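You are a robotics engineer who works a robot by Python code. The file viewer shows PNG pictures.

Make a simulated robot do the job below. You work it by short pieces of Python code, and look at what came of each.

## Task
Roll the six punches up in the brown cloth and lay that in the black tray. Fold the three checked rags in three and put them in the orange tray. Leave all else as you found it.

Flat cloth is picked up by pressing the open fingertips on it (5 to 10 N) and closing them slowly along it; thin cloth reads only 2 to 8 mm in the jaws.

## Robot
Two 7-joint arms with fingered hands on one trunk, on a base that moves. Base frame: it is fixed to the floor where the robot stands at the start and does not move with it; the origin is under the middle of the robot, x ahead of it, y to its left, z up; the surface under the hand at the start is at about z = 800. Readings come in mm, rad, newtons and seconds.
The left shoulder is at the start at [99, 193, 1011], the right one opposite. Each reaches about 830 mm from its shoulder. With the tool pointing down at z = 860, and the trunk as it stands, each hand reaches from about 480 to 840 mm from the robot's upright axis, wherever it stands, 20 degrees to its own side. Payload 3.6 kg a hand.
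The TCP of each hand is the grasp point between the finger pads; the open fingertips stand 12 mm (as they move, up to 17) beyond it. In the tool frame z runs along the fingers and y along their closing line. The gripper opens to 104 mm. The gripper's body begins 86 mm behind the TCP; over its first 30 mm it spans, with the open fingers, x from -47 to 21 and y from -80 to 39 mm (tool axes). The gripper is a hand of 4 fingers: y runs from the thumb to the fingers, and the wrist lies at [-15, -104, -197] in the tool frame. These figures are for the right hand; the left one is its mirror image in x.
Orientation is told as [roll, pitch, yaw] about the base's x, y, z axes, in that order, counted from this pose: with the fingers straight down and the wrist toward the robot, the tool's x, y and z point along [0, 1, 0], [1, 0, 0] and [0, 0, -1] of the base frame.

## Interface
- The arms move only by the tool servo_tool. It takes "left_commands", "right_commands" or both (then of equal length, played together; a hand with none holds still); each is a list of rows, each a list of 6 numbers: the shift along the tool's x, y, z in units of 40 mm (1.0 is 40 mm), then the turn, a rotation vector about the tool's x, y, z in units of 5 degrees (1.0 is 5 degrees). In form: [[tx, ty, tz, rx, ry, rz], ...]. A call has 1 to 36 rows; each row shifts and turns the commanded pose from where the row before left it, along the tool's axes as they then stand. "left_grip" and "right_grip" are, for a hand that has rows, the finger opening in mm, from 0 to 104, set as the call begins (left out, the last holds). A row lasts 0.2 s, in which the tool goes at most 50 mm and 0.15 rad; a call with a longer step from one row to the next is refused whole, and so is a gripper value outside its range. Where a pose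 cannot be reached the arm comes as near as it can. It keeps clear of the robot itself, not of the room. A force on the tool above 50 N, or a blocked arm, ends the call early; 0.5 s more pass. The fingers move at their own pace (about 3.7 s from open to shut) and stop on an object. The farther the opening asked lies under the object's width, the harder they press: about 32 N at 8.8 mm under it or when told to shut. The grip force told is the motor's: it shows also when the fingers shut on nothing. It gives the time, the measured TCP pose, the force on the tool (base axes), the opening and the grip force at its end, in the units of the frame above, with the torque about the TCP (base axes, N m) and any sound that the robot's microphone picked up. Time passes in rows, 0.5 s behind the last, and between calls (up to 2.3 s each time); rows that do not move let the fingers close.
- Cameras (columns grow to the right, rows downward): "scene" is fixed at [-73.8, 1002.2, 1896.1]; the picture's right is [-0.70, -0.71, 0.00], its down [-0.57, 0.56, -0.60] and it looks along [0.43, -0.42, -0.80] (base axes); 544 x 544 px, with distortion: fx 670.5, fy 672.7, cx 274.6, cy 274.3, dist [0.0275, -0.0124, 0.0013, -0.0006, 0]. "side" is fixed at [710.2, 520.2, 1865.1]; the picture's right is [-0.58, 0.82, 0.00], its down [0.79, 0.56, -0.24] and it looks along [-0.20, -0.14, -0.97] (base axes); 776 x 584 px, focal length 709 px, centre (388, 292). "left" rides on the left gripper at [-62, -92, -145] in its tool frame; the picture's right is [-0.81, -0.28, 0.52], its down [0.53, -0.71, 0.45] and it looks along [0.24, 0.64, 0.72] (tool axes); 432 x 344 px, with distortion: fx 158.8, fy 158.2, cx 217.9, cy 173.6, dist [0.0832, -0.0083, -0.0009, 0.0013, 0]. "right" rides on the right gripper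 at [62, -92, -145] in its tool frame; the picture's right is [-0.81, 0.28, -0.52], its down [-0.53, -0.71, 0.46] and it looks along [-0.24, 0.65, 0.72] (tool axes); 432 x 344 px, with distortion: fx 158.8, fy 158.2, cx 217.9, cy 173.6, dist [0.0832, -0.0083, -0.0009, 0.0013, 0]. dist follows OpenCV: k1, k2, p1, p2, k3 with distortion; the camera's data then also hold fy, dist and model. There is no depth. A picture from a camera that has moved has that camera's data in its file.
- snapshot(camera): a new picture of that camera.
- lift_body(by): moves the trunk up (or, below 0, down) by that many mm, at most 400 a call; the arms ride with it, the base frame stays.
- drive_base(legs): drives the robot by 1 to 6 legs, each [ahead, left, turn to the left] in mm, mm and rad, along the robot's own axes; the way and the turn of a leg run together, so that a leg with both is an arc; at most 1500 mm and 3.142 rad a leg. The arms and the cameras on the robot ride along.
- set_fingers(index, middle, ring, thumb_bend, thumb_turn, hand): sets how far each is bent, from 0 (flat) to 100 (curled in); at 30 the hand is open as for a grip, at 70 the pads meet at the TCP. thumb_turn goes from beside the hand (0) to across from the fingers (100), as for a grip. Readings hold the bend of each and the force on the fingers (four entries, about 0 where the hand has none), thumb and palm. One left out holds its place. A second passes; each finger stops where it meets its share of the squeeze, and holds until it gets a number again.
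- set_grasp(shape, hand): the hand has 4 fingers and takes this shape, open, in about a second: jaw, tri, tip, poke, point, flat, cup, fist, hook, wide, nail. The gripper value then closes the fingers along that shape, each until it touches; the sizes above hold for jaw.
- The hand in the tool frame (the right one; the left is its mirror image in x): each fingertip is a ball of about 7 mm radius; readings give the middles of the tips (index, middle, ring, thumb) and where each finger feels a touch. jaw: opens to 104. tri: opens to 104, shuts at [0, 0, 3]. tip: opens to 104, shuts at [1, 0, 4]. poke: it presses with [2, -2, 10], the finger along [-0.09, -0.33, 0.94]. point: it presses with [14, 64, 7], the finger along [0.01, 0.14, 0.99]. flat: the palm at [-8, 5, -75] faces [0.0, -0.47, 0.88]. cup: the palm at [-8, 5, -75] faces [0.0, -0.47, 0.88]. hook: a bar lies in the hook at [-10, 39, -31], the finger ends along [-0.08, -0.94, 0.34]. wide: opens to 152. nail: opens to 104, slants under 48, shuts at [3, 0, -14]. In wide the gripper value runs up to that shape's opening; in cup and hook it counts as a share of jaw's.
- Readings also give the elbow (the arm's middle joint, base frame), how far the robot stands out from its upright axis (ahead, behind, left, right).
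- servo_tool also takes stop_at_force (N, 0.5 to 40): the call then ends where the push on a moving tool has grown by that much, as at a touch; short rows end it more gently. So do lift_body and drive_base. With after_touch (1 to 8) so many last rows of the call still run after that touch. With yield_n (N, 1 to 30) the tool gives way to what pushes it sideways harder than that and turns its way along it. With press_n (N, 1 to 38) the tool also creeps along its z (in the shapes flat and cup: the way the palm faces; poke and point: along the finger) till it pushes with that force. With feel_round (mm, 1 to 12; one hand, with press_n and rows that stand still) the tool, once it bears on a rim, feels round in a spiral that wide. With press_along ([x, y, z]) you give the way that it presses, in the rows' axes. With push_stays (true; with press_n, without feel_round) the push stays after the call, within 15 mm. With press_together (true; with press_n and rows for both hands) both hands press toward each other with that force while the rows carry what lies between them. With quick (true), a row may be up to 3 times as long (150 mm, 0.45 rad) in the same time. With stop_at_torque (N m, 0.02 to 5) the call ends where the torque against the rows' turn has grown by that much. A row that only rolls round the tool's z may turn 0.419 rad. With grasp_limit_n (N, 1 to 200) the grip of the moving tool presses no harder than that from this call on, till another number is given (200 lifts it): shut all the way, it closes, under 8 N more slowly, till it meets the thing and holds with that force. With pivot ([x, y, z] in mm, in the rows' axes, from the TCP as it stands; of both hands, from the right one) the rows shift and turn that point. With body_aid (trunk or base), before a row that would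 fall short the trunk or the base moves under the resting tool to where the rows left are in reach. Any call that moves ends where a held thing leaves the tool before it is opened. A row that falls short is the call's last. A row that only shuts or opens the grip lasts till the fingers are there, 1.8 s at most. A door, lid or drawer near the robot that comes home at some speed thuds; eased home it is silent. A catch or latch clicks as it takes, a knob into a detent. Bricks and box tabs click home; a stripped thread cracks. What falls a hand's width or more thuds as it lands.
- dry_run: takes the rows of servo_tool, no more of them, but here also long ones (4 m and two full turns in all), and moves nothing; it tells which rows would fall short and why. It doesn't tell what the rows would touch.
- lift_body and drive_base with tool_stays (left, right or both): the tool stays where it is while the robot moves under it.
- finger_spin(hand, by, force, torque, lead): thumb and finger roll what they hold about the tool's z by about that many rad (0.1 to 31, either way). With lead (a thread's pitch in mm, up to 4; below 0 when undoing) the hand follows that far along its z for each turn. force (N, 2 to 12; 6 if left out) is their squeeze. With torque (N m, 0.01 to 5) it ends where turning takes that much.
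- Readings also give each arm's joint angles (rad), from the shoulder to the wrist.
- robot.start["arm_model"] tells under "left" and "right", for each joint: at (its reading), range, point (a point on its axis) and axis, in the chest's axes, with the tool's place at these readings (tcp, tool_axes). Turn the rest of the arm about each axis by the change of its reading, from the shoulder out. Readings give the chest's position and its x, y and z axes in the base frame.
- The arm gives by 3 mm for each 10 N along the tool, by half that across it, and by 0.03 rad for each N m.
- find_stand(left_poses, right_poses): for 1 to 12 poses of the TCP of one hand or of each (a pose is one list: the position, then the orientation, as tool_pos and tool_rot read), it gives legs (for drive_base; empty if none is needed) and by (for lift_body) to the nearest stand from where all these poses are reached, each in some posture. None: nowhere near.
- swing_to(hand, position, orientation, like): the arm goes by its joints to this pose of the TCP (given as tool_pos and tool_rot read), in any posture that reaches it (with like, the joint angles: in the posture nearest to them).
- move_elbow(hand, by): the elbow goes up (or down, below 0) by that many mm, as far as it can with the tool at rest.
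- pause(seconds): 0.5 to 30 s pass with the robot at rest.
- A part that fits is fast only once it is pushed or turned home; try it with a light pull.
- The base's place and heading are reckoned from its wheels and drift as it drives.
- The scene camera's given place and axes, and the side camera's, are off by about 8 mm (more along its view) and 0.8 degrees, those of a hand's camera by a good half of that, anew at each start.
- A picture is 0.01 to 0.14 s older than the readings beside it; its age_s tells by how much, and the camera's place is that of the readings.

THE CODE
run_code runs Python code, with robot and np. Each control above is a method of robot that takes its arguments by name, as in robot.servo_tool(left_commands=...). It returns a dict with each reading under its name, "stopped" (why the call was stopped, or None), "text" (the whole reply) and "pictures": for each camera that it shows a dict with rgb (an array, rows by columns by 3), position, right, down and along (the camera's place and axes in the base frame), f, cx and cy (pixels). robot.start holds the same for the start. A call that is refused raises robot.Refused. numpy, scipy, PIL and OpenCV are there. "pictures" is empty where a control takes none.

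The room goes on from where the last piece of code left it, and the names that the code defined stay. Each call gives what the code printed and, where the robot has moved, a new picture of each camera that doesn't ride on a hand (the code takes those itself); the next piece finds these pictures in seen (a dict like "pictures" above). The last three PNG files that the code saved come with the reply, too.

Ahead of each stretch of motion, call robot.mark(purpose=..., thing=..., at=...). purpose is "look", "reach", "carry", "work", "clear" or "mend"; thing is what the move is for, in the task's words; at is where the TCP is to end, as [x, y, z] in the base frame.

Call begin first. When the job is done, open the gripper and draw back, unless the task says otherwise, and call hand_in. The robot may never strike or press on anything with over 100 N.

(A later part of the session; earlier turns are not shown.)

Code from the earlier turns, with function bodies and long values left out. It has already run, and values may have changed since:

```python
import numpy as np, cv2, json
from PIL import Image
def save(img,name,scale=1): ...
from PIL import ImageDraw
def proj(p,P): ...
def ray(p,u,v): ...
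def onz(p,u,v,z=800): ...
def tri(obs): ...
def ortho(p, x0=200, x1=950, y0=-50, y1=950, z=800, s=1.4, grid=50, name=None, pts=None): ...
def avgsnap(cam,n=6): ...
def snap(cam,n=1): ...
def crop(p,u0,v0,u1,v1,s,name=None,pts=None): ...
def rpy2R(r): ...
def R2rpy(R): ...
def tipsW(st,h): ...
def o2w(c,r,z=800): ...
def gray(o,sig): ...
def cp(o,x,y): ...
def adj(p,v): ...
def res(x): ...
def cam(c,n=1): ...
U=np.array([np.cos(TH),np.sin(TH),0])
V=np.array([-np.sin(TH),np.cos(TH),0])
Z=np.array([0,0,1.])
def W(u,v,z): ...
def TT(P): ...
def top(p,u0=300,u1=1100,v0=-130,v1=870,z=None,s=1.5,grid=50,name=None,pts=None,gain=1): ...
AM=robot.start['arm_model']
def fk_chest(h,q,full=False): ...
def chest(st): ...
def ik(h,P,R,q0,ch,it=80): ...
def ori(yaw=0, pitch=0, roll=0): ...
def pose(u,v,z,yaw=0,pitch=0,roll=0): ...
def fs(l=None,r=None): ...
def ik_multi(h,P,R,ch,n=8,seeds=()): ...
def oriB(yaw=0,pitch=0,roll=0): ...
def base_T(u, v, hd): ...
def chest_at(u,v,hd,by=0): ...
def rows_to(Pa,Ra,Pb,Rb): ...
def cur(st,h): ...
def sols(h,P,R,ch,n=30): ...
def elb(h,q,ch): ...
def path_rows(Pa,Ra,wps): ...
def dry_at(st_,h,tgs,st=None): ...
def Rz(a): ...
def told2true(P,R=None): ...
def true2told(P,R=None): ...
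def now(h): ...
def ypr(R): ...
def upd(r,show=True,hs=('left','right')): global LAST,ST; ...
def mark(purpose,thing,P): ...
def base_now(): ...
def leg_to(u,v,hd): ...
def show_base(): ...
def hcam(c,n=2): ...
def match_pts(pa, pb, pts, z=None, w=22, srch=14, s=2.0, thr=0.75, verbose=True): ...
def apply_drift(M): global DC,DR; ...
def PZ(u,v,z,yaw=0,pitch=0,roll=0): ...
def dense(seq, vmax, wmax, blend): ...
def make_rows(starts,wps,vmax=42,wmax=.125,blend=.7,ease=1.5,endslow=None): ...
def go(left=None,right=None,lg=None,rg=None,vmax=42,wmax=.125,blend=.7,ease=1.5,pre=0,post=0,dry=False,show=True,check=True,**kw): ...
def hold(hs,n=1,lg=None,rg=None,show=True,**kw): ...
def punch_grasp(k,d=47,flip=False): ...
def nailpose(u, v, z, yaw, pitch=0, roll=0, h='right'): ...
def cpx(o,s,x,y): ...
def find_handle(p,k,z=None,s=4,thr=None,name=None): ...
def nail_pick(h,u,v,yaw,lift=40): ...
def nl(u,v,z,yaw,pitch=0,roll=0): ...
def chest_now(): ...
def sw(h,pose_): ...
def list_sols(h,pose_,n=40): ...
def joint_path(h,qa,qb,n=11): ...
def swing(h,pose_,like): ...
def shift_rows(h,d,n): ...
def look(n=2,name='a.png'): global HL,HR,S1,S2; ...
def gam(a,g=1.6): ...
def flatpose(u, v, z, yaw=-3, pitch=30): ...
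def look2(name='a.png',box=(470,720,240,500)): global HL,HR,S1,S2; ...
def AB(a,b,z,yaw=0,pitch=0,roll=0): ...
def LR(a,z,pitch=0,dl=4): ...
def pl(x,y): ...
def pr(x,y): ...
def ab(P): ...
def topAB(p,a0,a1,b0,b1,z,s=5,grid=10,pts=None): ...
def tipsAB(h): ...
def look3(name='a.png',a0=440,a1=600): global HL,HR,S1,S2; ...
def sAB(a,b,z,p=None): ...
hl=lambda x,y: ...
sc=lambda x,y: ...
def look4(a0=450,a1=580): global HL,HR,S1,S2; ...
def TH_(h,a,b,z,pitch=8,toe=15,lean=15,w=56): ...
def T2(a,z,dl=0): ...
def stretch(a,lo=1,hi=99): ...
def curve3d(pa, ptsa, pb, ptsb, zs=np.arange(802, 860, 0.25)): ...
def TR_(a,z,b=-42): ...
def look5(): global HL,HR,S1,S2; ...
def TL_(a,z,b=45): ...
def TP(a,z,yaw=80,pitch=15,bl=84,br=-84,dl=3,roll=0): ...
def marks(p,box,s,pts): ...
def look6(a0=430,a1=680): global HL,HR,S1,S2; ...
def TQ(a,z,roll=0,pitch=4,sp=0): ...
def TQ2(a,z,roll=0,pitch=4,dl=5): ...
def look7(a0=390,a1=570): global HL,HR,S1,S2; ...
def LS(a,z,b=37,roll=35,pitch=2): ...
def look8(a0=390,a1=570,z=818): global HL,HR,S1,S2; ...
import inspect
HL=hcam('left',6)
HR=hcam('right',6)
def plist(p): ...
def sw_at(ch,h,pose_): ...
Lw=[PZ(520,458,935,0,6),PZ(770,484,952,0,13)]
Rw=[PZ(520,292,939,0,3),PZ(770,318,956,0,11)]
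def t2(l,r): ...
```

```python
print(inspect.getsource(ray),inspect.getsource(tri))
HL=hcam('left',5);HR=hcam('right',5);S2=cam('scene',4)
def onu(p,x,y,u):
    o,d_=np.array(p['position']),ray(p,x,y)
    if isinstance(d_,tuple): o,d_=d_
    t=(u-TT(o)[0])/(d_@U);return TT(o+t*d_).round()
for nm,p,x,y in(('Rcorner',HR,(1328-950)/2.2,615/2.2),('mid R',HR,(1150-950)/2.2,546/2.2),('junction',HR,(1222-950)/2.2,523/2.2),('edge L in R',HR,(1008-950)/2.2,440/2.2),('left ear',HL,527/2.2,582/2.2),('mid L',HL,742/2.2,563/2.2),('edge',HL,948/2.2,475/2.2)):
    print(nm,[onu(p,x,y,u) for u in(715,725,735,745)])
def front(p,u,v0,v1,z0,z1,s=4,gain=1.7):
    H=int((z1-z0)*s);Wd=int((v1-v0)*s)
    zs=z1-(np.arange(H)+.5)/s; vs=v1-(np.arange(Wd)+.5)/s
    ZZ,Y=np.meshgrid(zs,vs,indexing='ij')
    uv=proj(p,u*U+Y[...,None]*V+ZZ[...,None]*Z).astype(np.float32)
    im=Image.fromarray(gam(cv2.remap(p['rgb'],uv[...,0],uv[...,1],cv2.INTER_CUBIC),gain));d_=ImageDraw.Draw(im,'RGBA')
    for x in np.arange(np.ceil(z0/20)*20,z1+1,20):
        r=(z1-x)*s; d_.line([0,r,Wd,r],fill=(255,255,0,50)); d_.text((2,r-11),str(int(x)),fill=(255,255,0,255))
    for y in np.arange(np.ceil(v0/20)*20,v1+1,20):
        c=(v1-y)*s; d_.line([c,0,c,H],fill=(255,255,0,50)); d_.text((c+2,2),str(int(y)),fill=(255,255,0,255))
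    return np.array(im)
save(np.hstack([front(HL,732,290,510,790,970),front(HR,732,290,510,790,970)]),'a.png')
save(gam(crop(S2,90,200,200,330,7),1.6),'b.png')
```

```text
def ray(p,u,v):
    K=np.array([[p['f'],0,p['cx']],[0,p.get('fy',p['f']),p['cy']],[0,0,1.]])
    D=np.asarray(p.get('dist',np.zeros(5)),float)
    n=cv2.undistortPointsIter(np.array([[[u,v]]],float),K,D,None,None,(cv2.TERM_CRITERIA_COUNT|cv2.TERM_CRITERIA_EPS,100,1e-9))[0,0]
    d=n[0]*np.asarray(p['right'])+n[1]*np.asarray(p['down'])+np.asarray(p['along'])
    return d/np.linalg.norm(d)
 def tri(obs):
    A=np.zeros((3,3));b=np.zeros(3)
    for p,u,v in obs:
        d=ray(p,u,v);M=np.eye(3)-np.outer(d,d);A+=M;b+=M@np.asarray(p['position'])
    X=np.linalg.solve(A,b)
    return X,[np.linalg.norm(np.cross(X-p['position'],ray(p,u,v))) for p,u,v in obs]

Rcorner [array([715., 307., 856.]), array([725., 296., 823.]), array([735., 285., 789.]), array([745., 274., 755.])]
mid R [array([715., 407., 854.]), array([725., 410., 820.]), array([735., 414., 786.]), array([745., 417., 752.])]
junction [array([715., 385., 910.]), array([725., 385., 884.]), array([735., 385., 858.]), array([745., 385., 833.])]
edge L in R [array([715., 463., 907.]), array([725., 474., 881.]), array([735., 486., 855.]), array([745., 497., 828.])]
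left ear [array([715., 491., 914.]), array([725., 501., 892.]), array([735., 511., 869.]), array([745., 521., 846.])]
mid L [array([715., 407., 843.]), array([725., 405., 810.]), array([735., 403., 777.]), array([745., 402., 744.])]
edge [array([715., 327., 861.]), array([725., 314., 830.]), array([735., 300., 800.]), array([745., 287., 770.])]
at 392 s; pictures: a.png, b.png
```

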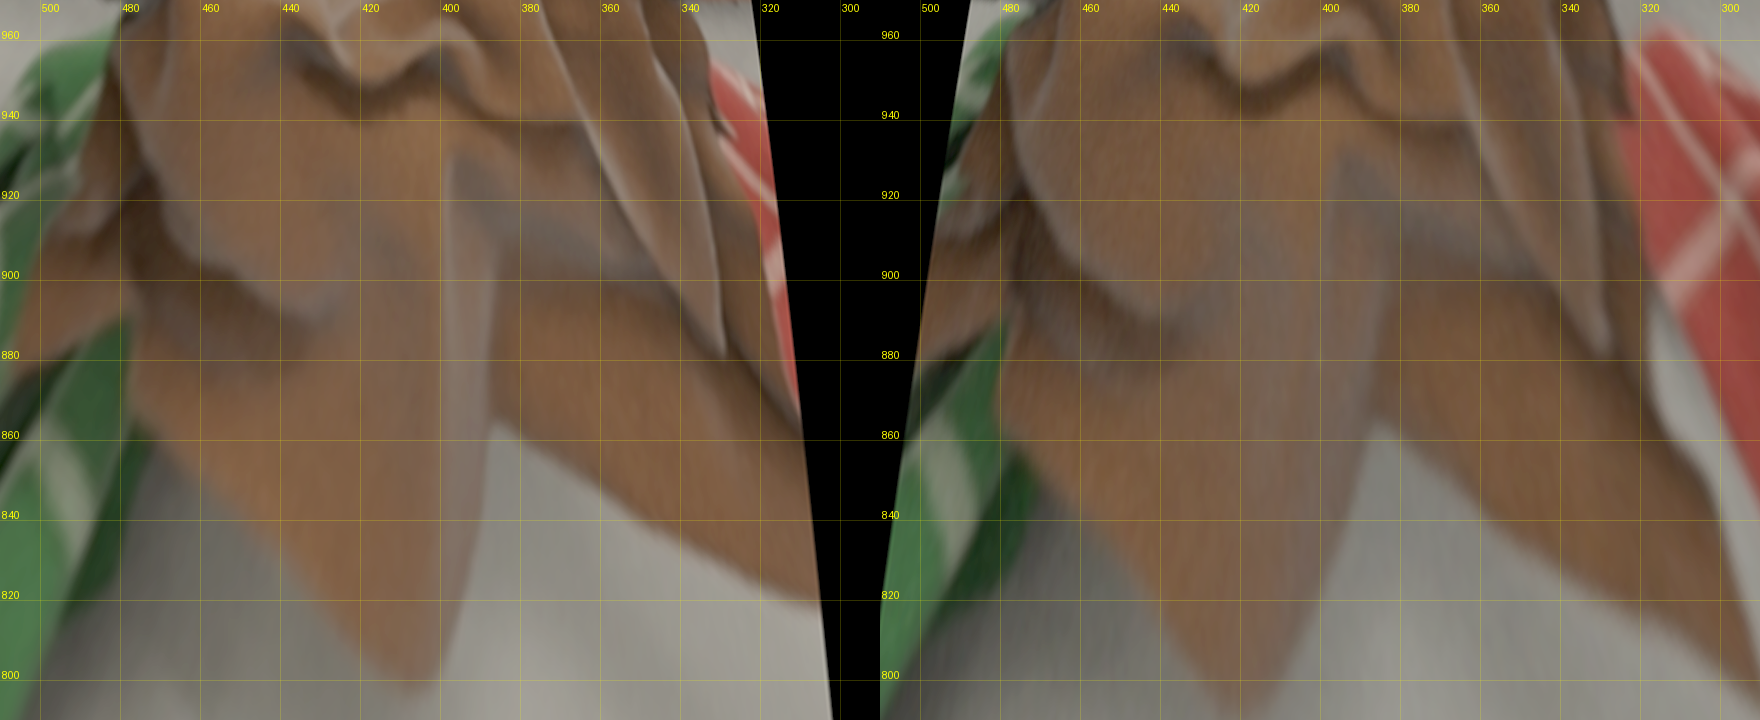

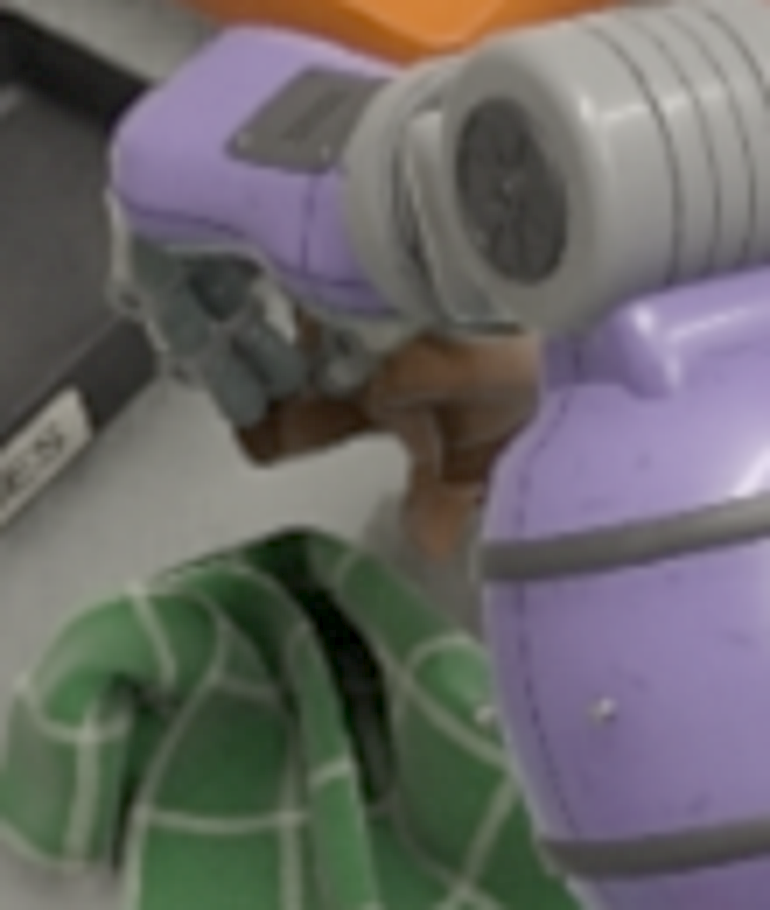

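```python
mark('carry','the rolled brown cloth with the six punches',W(940,615,825))
go(left=[PZ(785,484,994,0,16)],right=[PZ(785,318,998,0,14)],vmax=16,ease=2,show=False)
r=upd(robot.drive_base(legs=[leg_to(188,532,0)]))
show_base()
look(3)
save(np.hstack([top(HL,640,1060,330,720,z=803,s=2,grid=20,gain=1.5),top(HR,640,1060,330,720,z=803,s=2,grid=20,gain=1.5)]),'b.png')
```

```text
t 396.1 stopped: None
  left uvz [922.9 614.  993.1] ypr [-0.3 16.3 -0.1] w 0.0 g 24.8 F [-0.9 -0.9 -3.3] ff [0.0, 0.0, 0.0, 0.1, 0.1, 0.0] elb [584. 764. 973.] q [1.883, 0.188, -0.59, 1.347, 0.335, -1.531, 0.515]
  right uvz [922.9 447.7 996.5] ypr [-0.2 14.  -0.1] w 0.0 g 25.0 F [-0.4 -0.  -3.3] ff [0.0, 0.1, 0.0, 0.0, 0.0, 0.0] elb [ 586.  278. 1007.] q [2.004, 0.253, -0.789, 1.281, 0.513, -1.496, 0.627]
base [184.8 529.8   0. ] -0.43 chest [ 265.4  530.5 1055.6] pitch 35.7 [-272.0, 264.0]
at 399 s; pictures: scene, side, a.png, b.png
```

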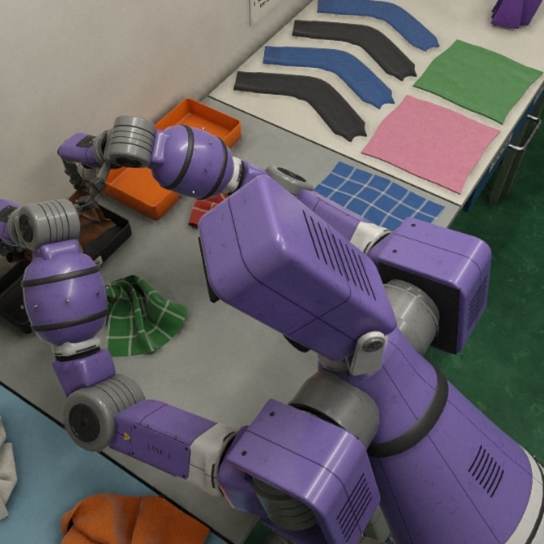

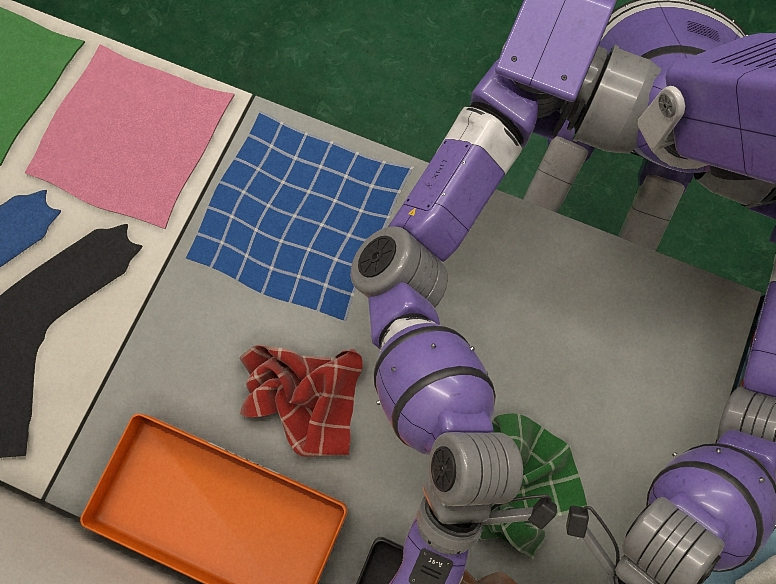

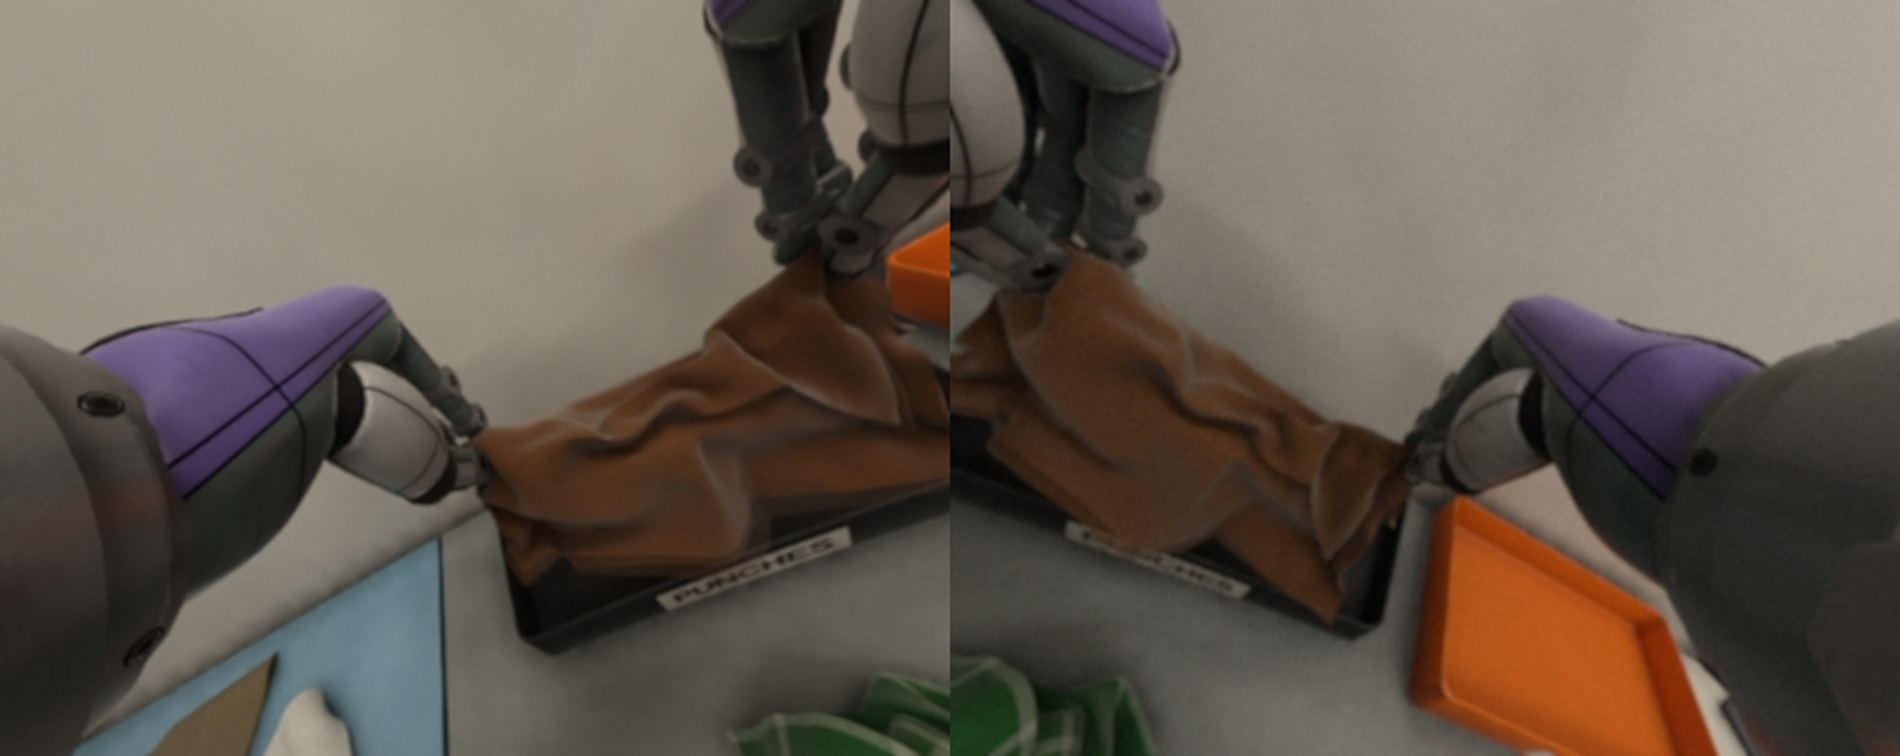

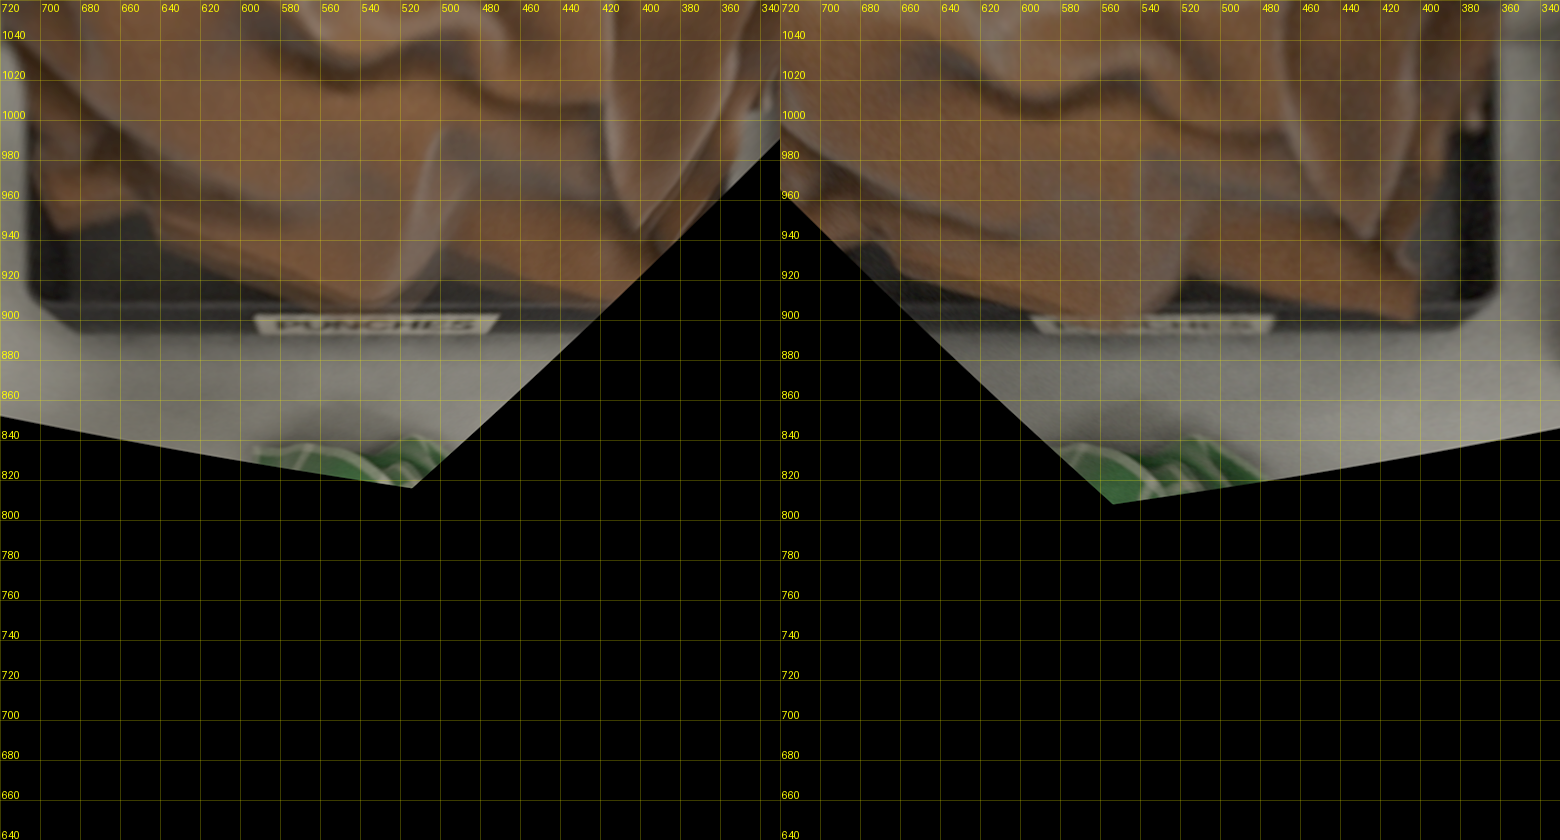

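```python
apply_drift([[898,585,-4.5,6],[898,470,-4.5,6]])
def both(u,z,p,vm=532,half=83,dz=4): return PZ(u,vm+half,z,0,p+1),PZ(u,vm-half,z+dz,0,p-1)
def gob(wps,**kw): return go(left=[w[0] for w in wps],right=[w[1] for w in wps],**kw)
print(TT(now('left')[0]),TT(now('right')[0]))
wps=[both(995,985,23),both(1002,955,24),both(1002,928,24)]
print([round(sw('left',w[0])) for w in wps])
gob(wps,vmax=14,ease=2,post=2)
look(1)
```

```text
fit [ 4.5 -6.   0. ] res [-0.  0. -0.  0.  0.]
[927.42660866 608.02432294 993.1       ] [927.36840894 441.73551811 996.5       ]
[545, 546, 545]
t 401.9 stopped: None
  left uvz [1002.1  614.9  927.5] ypr [-0.  24.8  0.1] w 0.0 g 25.0 F [-1.4 -0.9 -3.4] ff [0.0, 0.0, 0.1, 0.0, 0.0, 0.0] elb [584. 745. 949.] q [1.806, 0.147, -0.616, 1.079, 0.199, -1.094, 0.517]
  right uvz [1002.6  449.1  930.9] ypr [-0.2 22.7  0. ] w 0.0 g 24.7 F [-0.9 -0.2 -3.4] ff [0.1, 0.1, 0.1, 0.1, 0.0, 0.0] elb [590. 302. 980.] q [1.923, 0.162, -0.826, 0.995, 0.34, -1.08, 0.628]
  extra {'left_mean force': [-0.99, -1.15, -3.58], 'right_mean force': [-0.96, -0.12, -3.36], "left joints allow a turn about the tool's z of": [1.047, -0.698], "right joints allow a turn about the tool's z of": [0.873, -0.873]}
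at 403 s; pictures: scene, side, a.png
```

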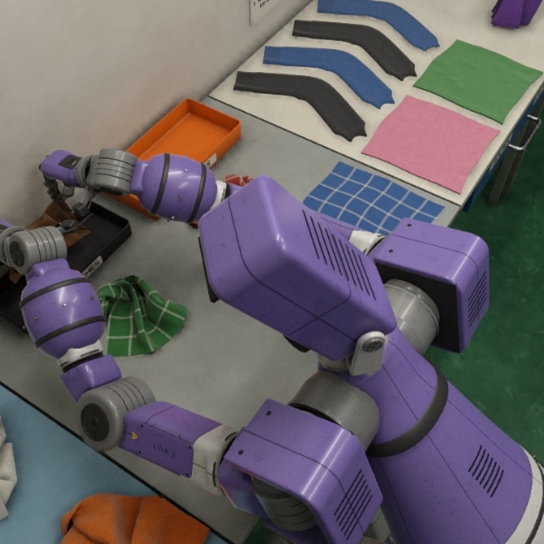

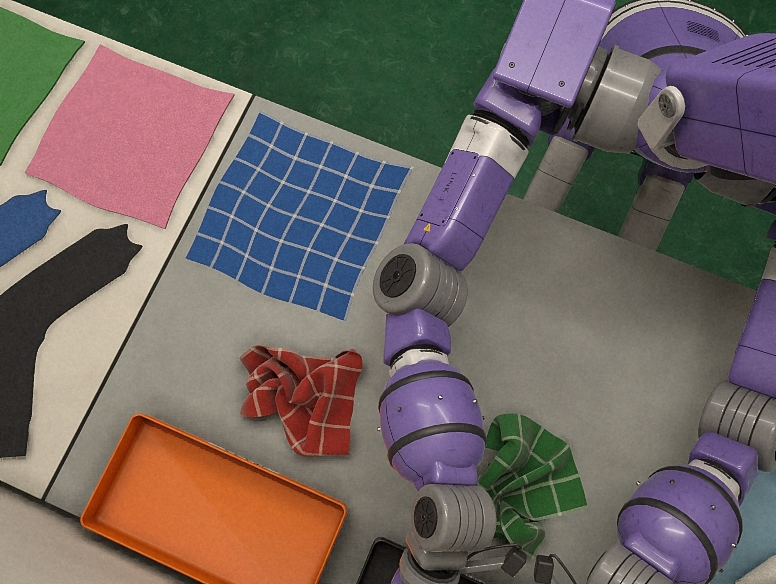

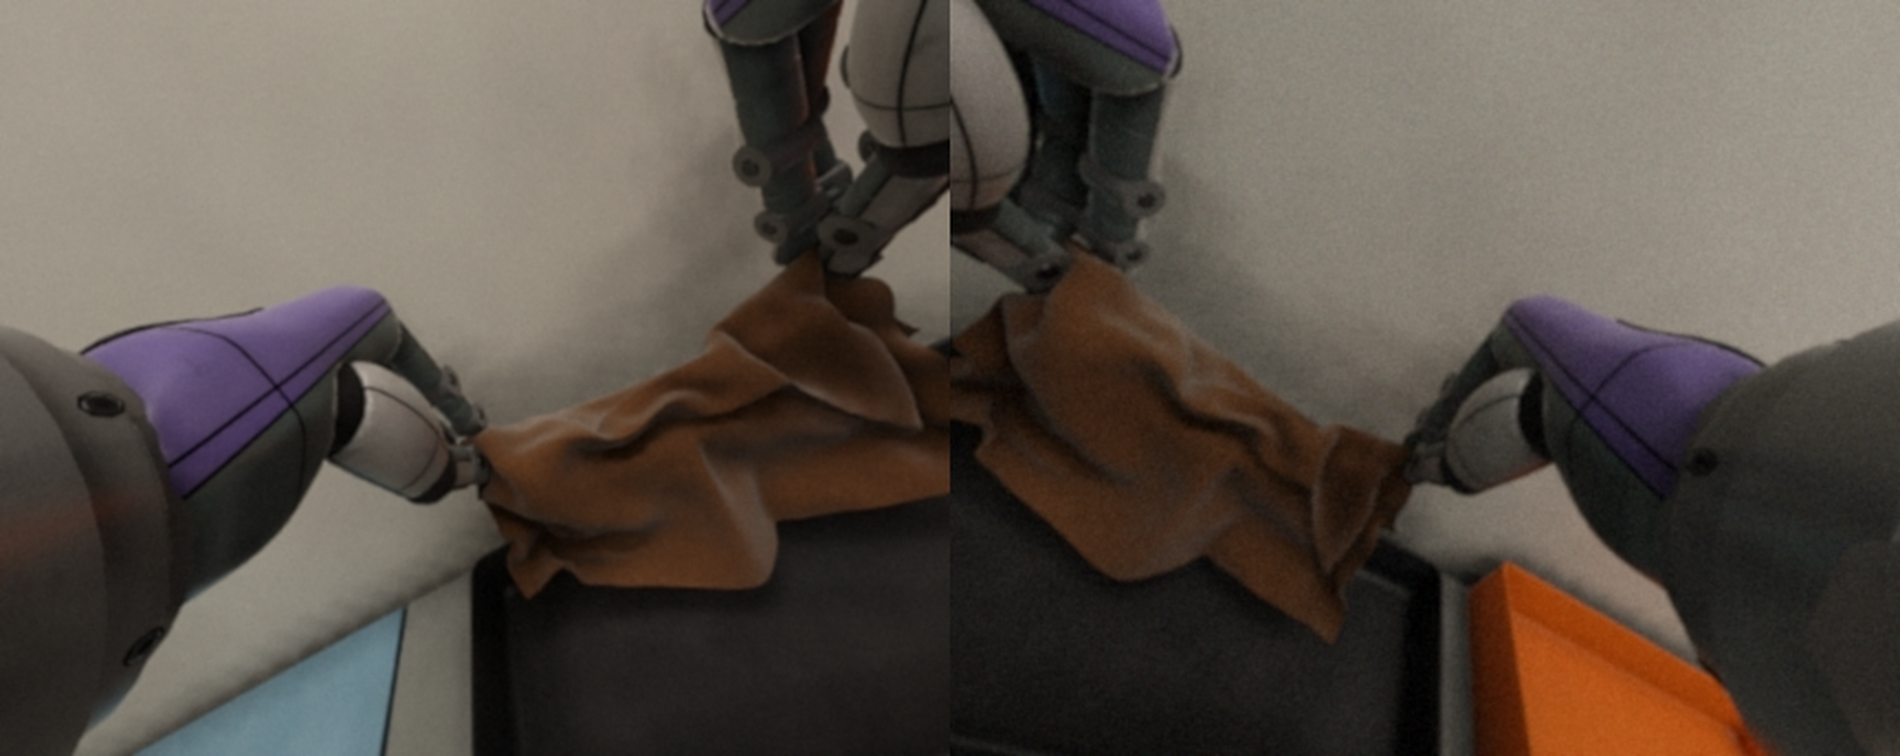

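```python
HL=hcam('left',5);HR=hcam('right',5);S2=cam('scene',5)
save(gam(np.hstack([HL['rgb'],HR['rgb']]),1.7),'a.png',2.2)
print(t2((755,587),(1125,580)),t2((778,520),(1210,557)),t2((580,582),(975,452)),t2((918,428),(1322,572)))
save(np.hstack([top(HL,920,1040,400,670,z=805,s=3.4,grid=20,gain=2),top(HR,920,1040,400,670,z=805,s=3.4,grid=20,gain=2)]),'b.png')
save(gam(crop(S2,0,160,140,340,5),2),'c.png')
```

```text
(array([960., 539., 807.]), array([1.3, 1.3])) (array([976., 512., 819.]), array([1.6, 1.6])) (array([959., 603., 859.]), array([1., 1.])) (array([967., 461., 858.]), array([0.8, 0.8]))
at 403 s; pictures: a.png, b.png, c.png
```

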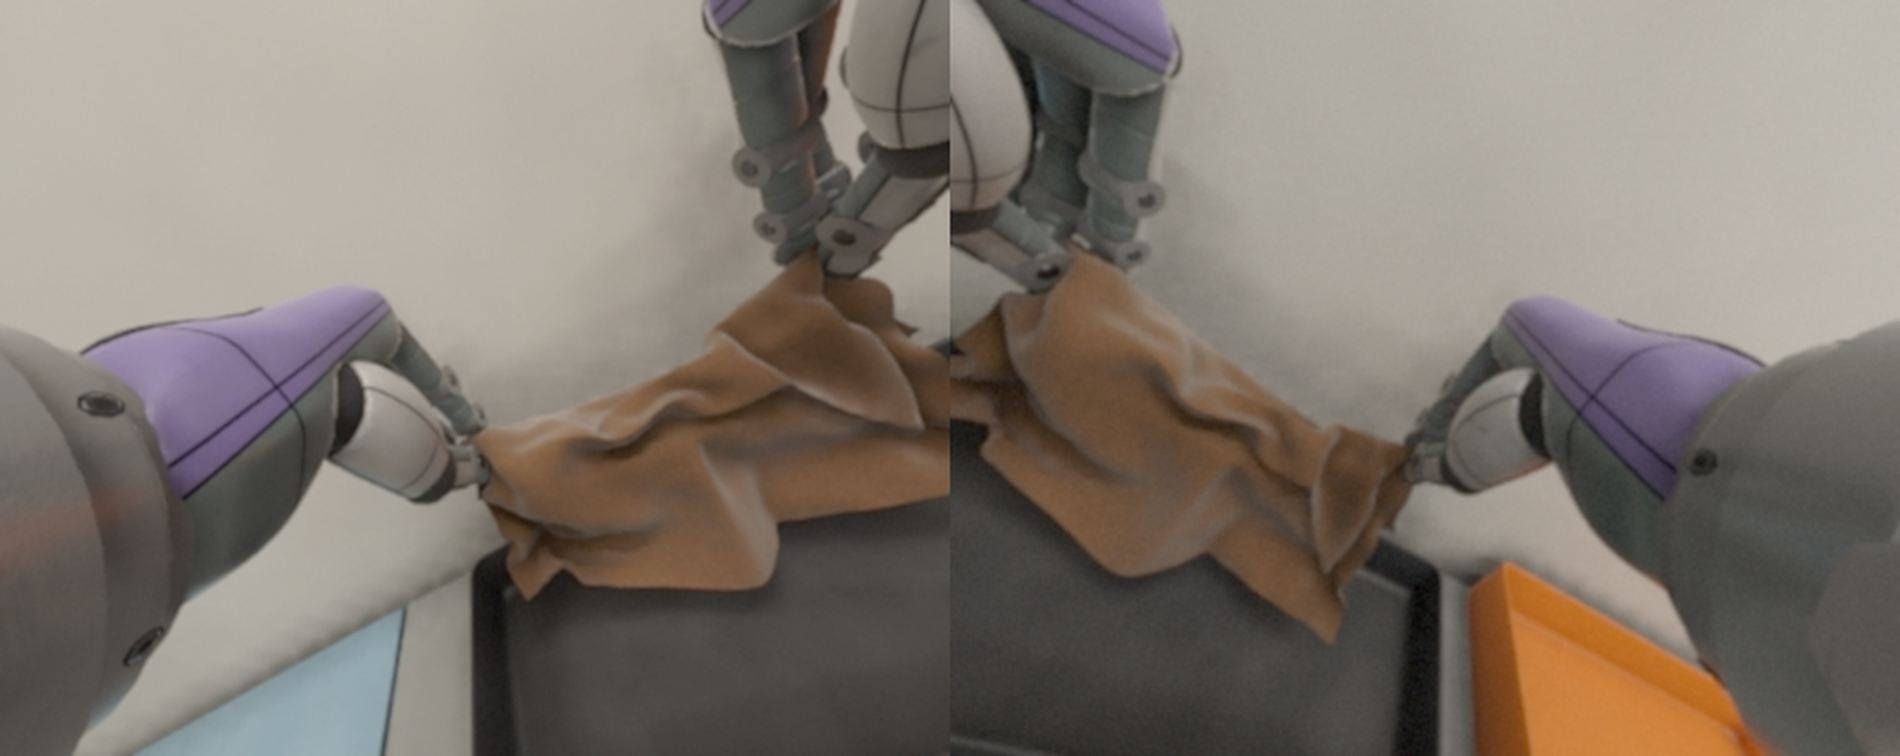

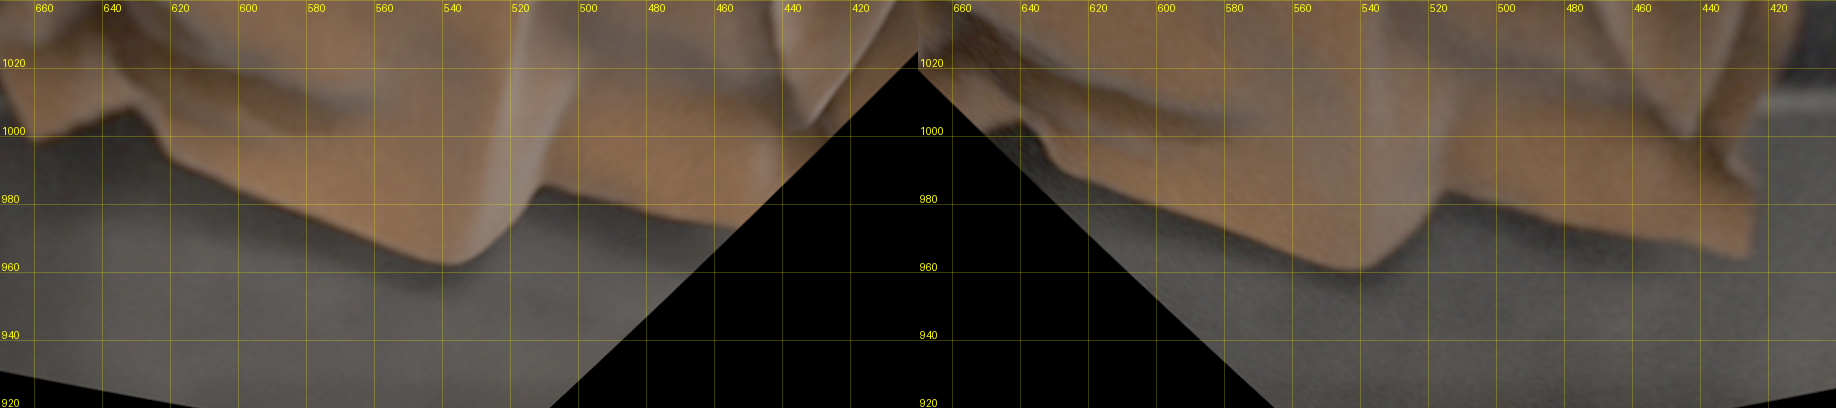

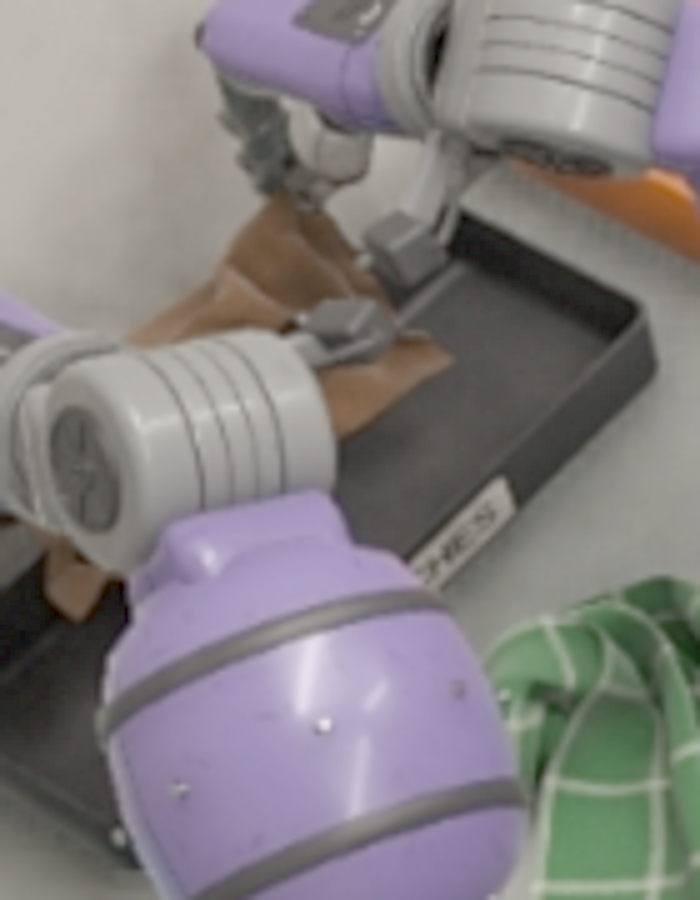

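```python
wps=[both(986,918,24),both(955,909,23),both(928,903,20)]
gob(wps,vmax=10,ease=1.5,post=1)
HL=hcam('left',3);HR=hcam('right',3);S2=cam('scene',3)
save(gam(np.hstack([HL['rgb'],HR['rgb']]),1.7),'a.png',2.2)
save(gam(crop(S2,0,160,140,340,5),2),'c.png')
```

```text
t 405.4 stopped: None
  left uvz [928.2 615.1 902.2] ypr [-0.1 21.3  0. ] w 0.0 g 25.1 F [-1.1 -0.8 -3.4] ff [0.1, 0.0, 0.0, 0.0, 0.0, 0.1] elb [559. 780. 901.] q [1.635, 0.262, -0.627, 1.496, 0.211, -1.342, 0.597]
  right uvz [927.7 449.1 906.7] ypr [ 0.1 19.4  0.2] w 0.0 g 24.8 F [-0.8  0.2 -3.5] ff [0.0, 0.0, 0.0, 0.0, 0.1, 0.0] elb [569. 255. 939.] q [1.777, 0.314, -0.843, 1.443, 0.351, -1.328, 0.749]
  extra {"left joints allow a turn about the tool's z of": [1.571, -0.698], "right joints allow a turn about the tool's z of": [1.047, -1.571]}
at 406 s; pictures: scene, side, a.png, c.png
```

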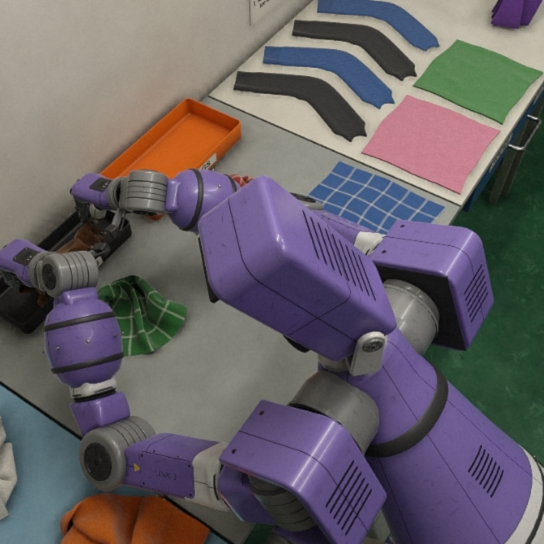

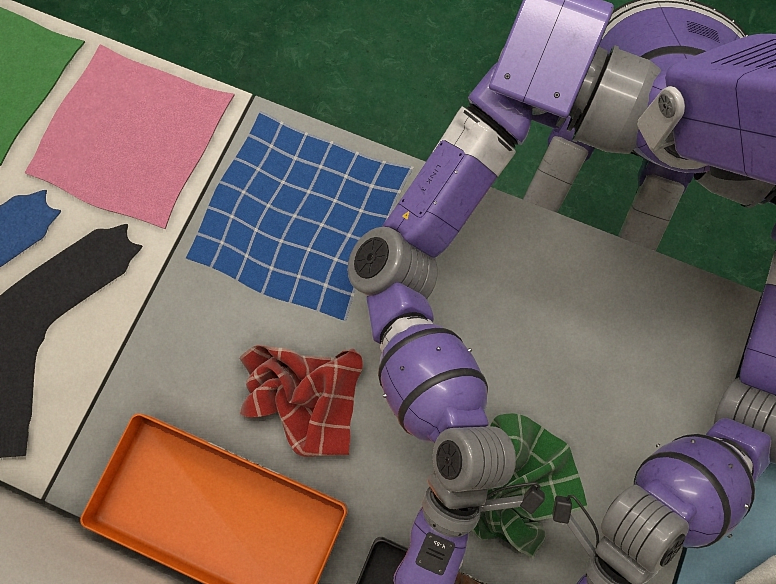

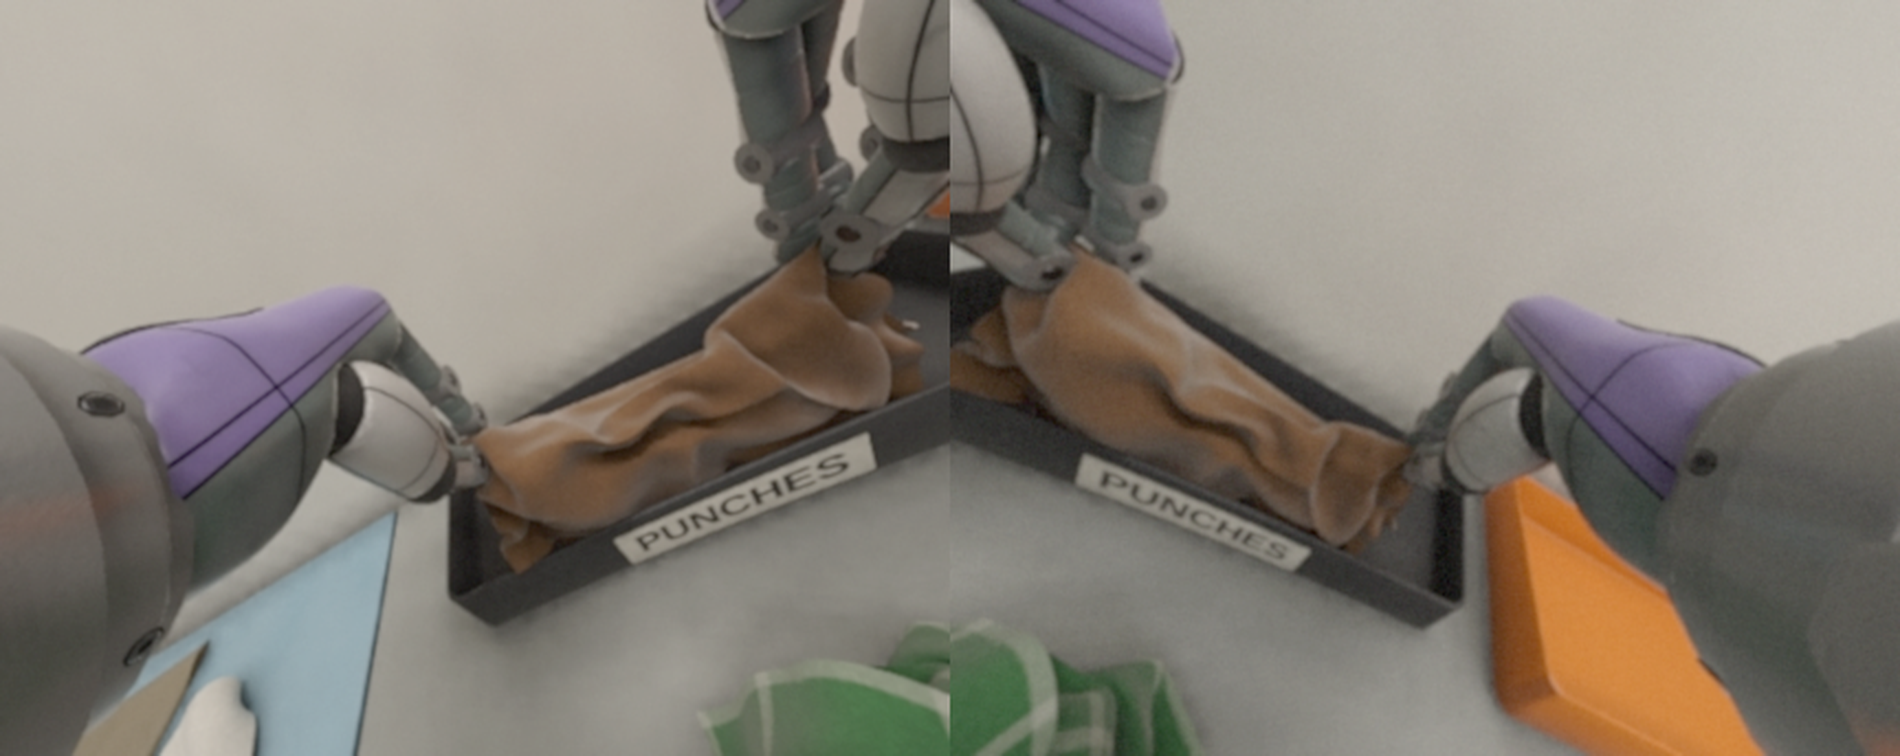

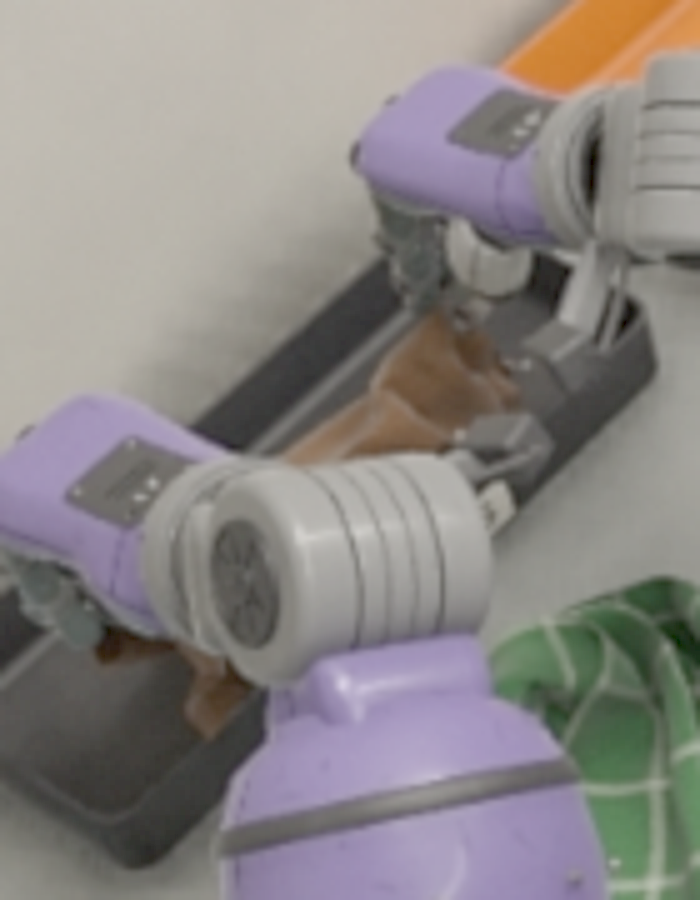

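```python
wps=[both(934,885,17),both(943,866,14),both(948,852,12,half=85)]
gob(wps,vmax=8,ease=1.5,post=2)
HL=hcam('left',3);HR=hcam('right',3);S2=cam('scene',3)
save(gam(np.hstack([HL['rgb'],HR['rgb']]),1.7),'a.png',2.2)
save(gam(crop(S2,0,160,140,340,5),2),'c.png')
```

```text
t 408.0 stopped: None
  left uvz [947.6 616.9 853.1] ypr [-0. 13. -0.] w 0.0 g 25.4 F [-1.1 -0.7 -0.4] ff [0.0, 0.0, 0.0, 0.0, 0.0, 0.0] elb [567. 761. 910.] q [1.674, 0.199, -0.627, 1.243, 0.272, -1.285, 0.529]
  right uvz [947.6 446.7 857.7] ypr [ 0.3 11.3 -0.4] w 0.0 g 25.1 F [-0.7 -0.1 -0.5] ff [0.0, 0.0, 0.0, 0.0, 0.0, 0.1] elb [576. 280. 943.] q [1.799, 0.232, -0.845, 1.178, 0.422, -1.262, 0.648]
  extra {'left_mean force': [-0.93, -1.01, -0.66], 'right_mean force': [-0.76, -0.28, -0.54], "left joints allow a turn about the tool's z of": [1.222, -0.698], "right joints allow a turn about the tool's z of": [1.047, -1.047]}
at 408 s; pictures: scene, side, a.png, c.png
```

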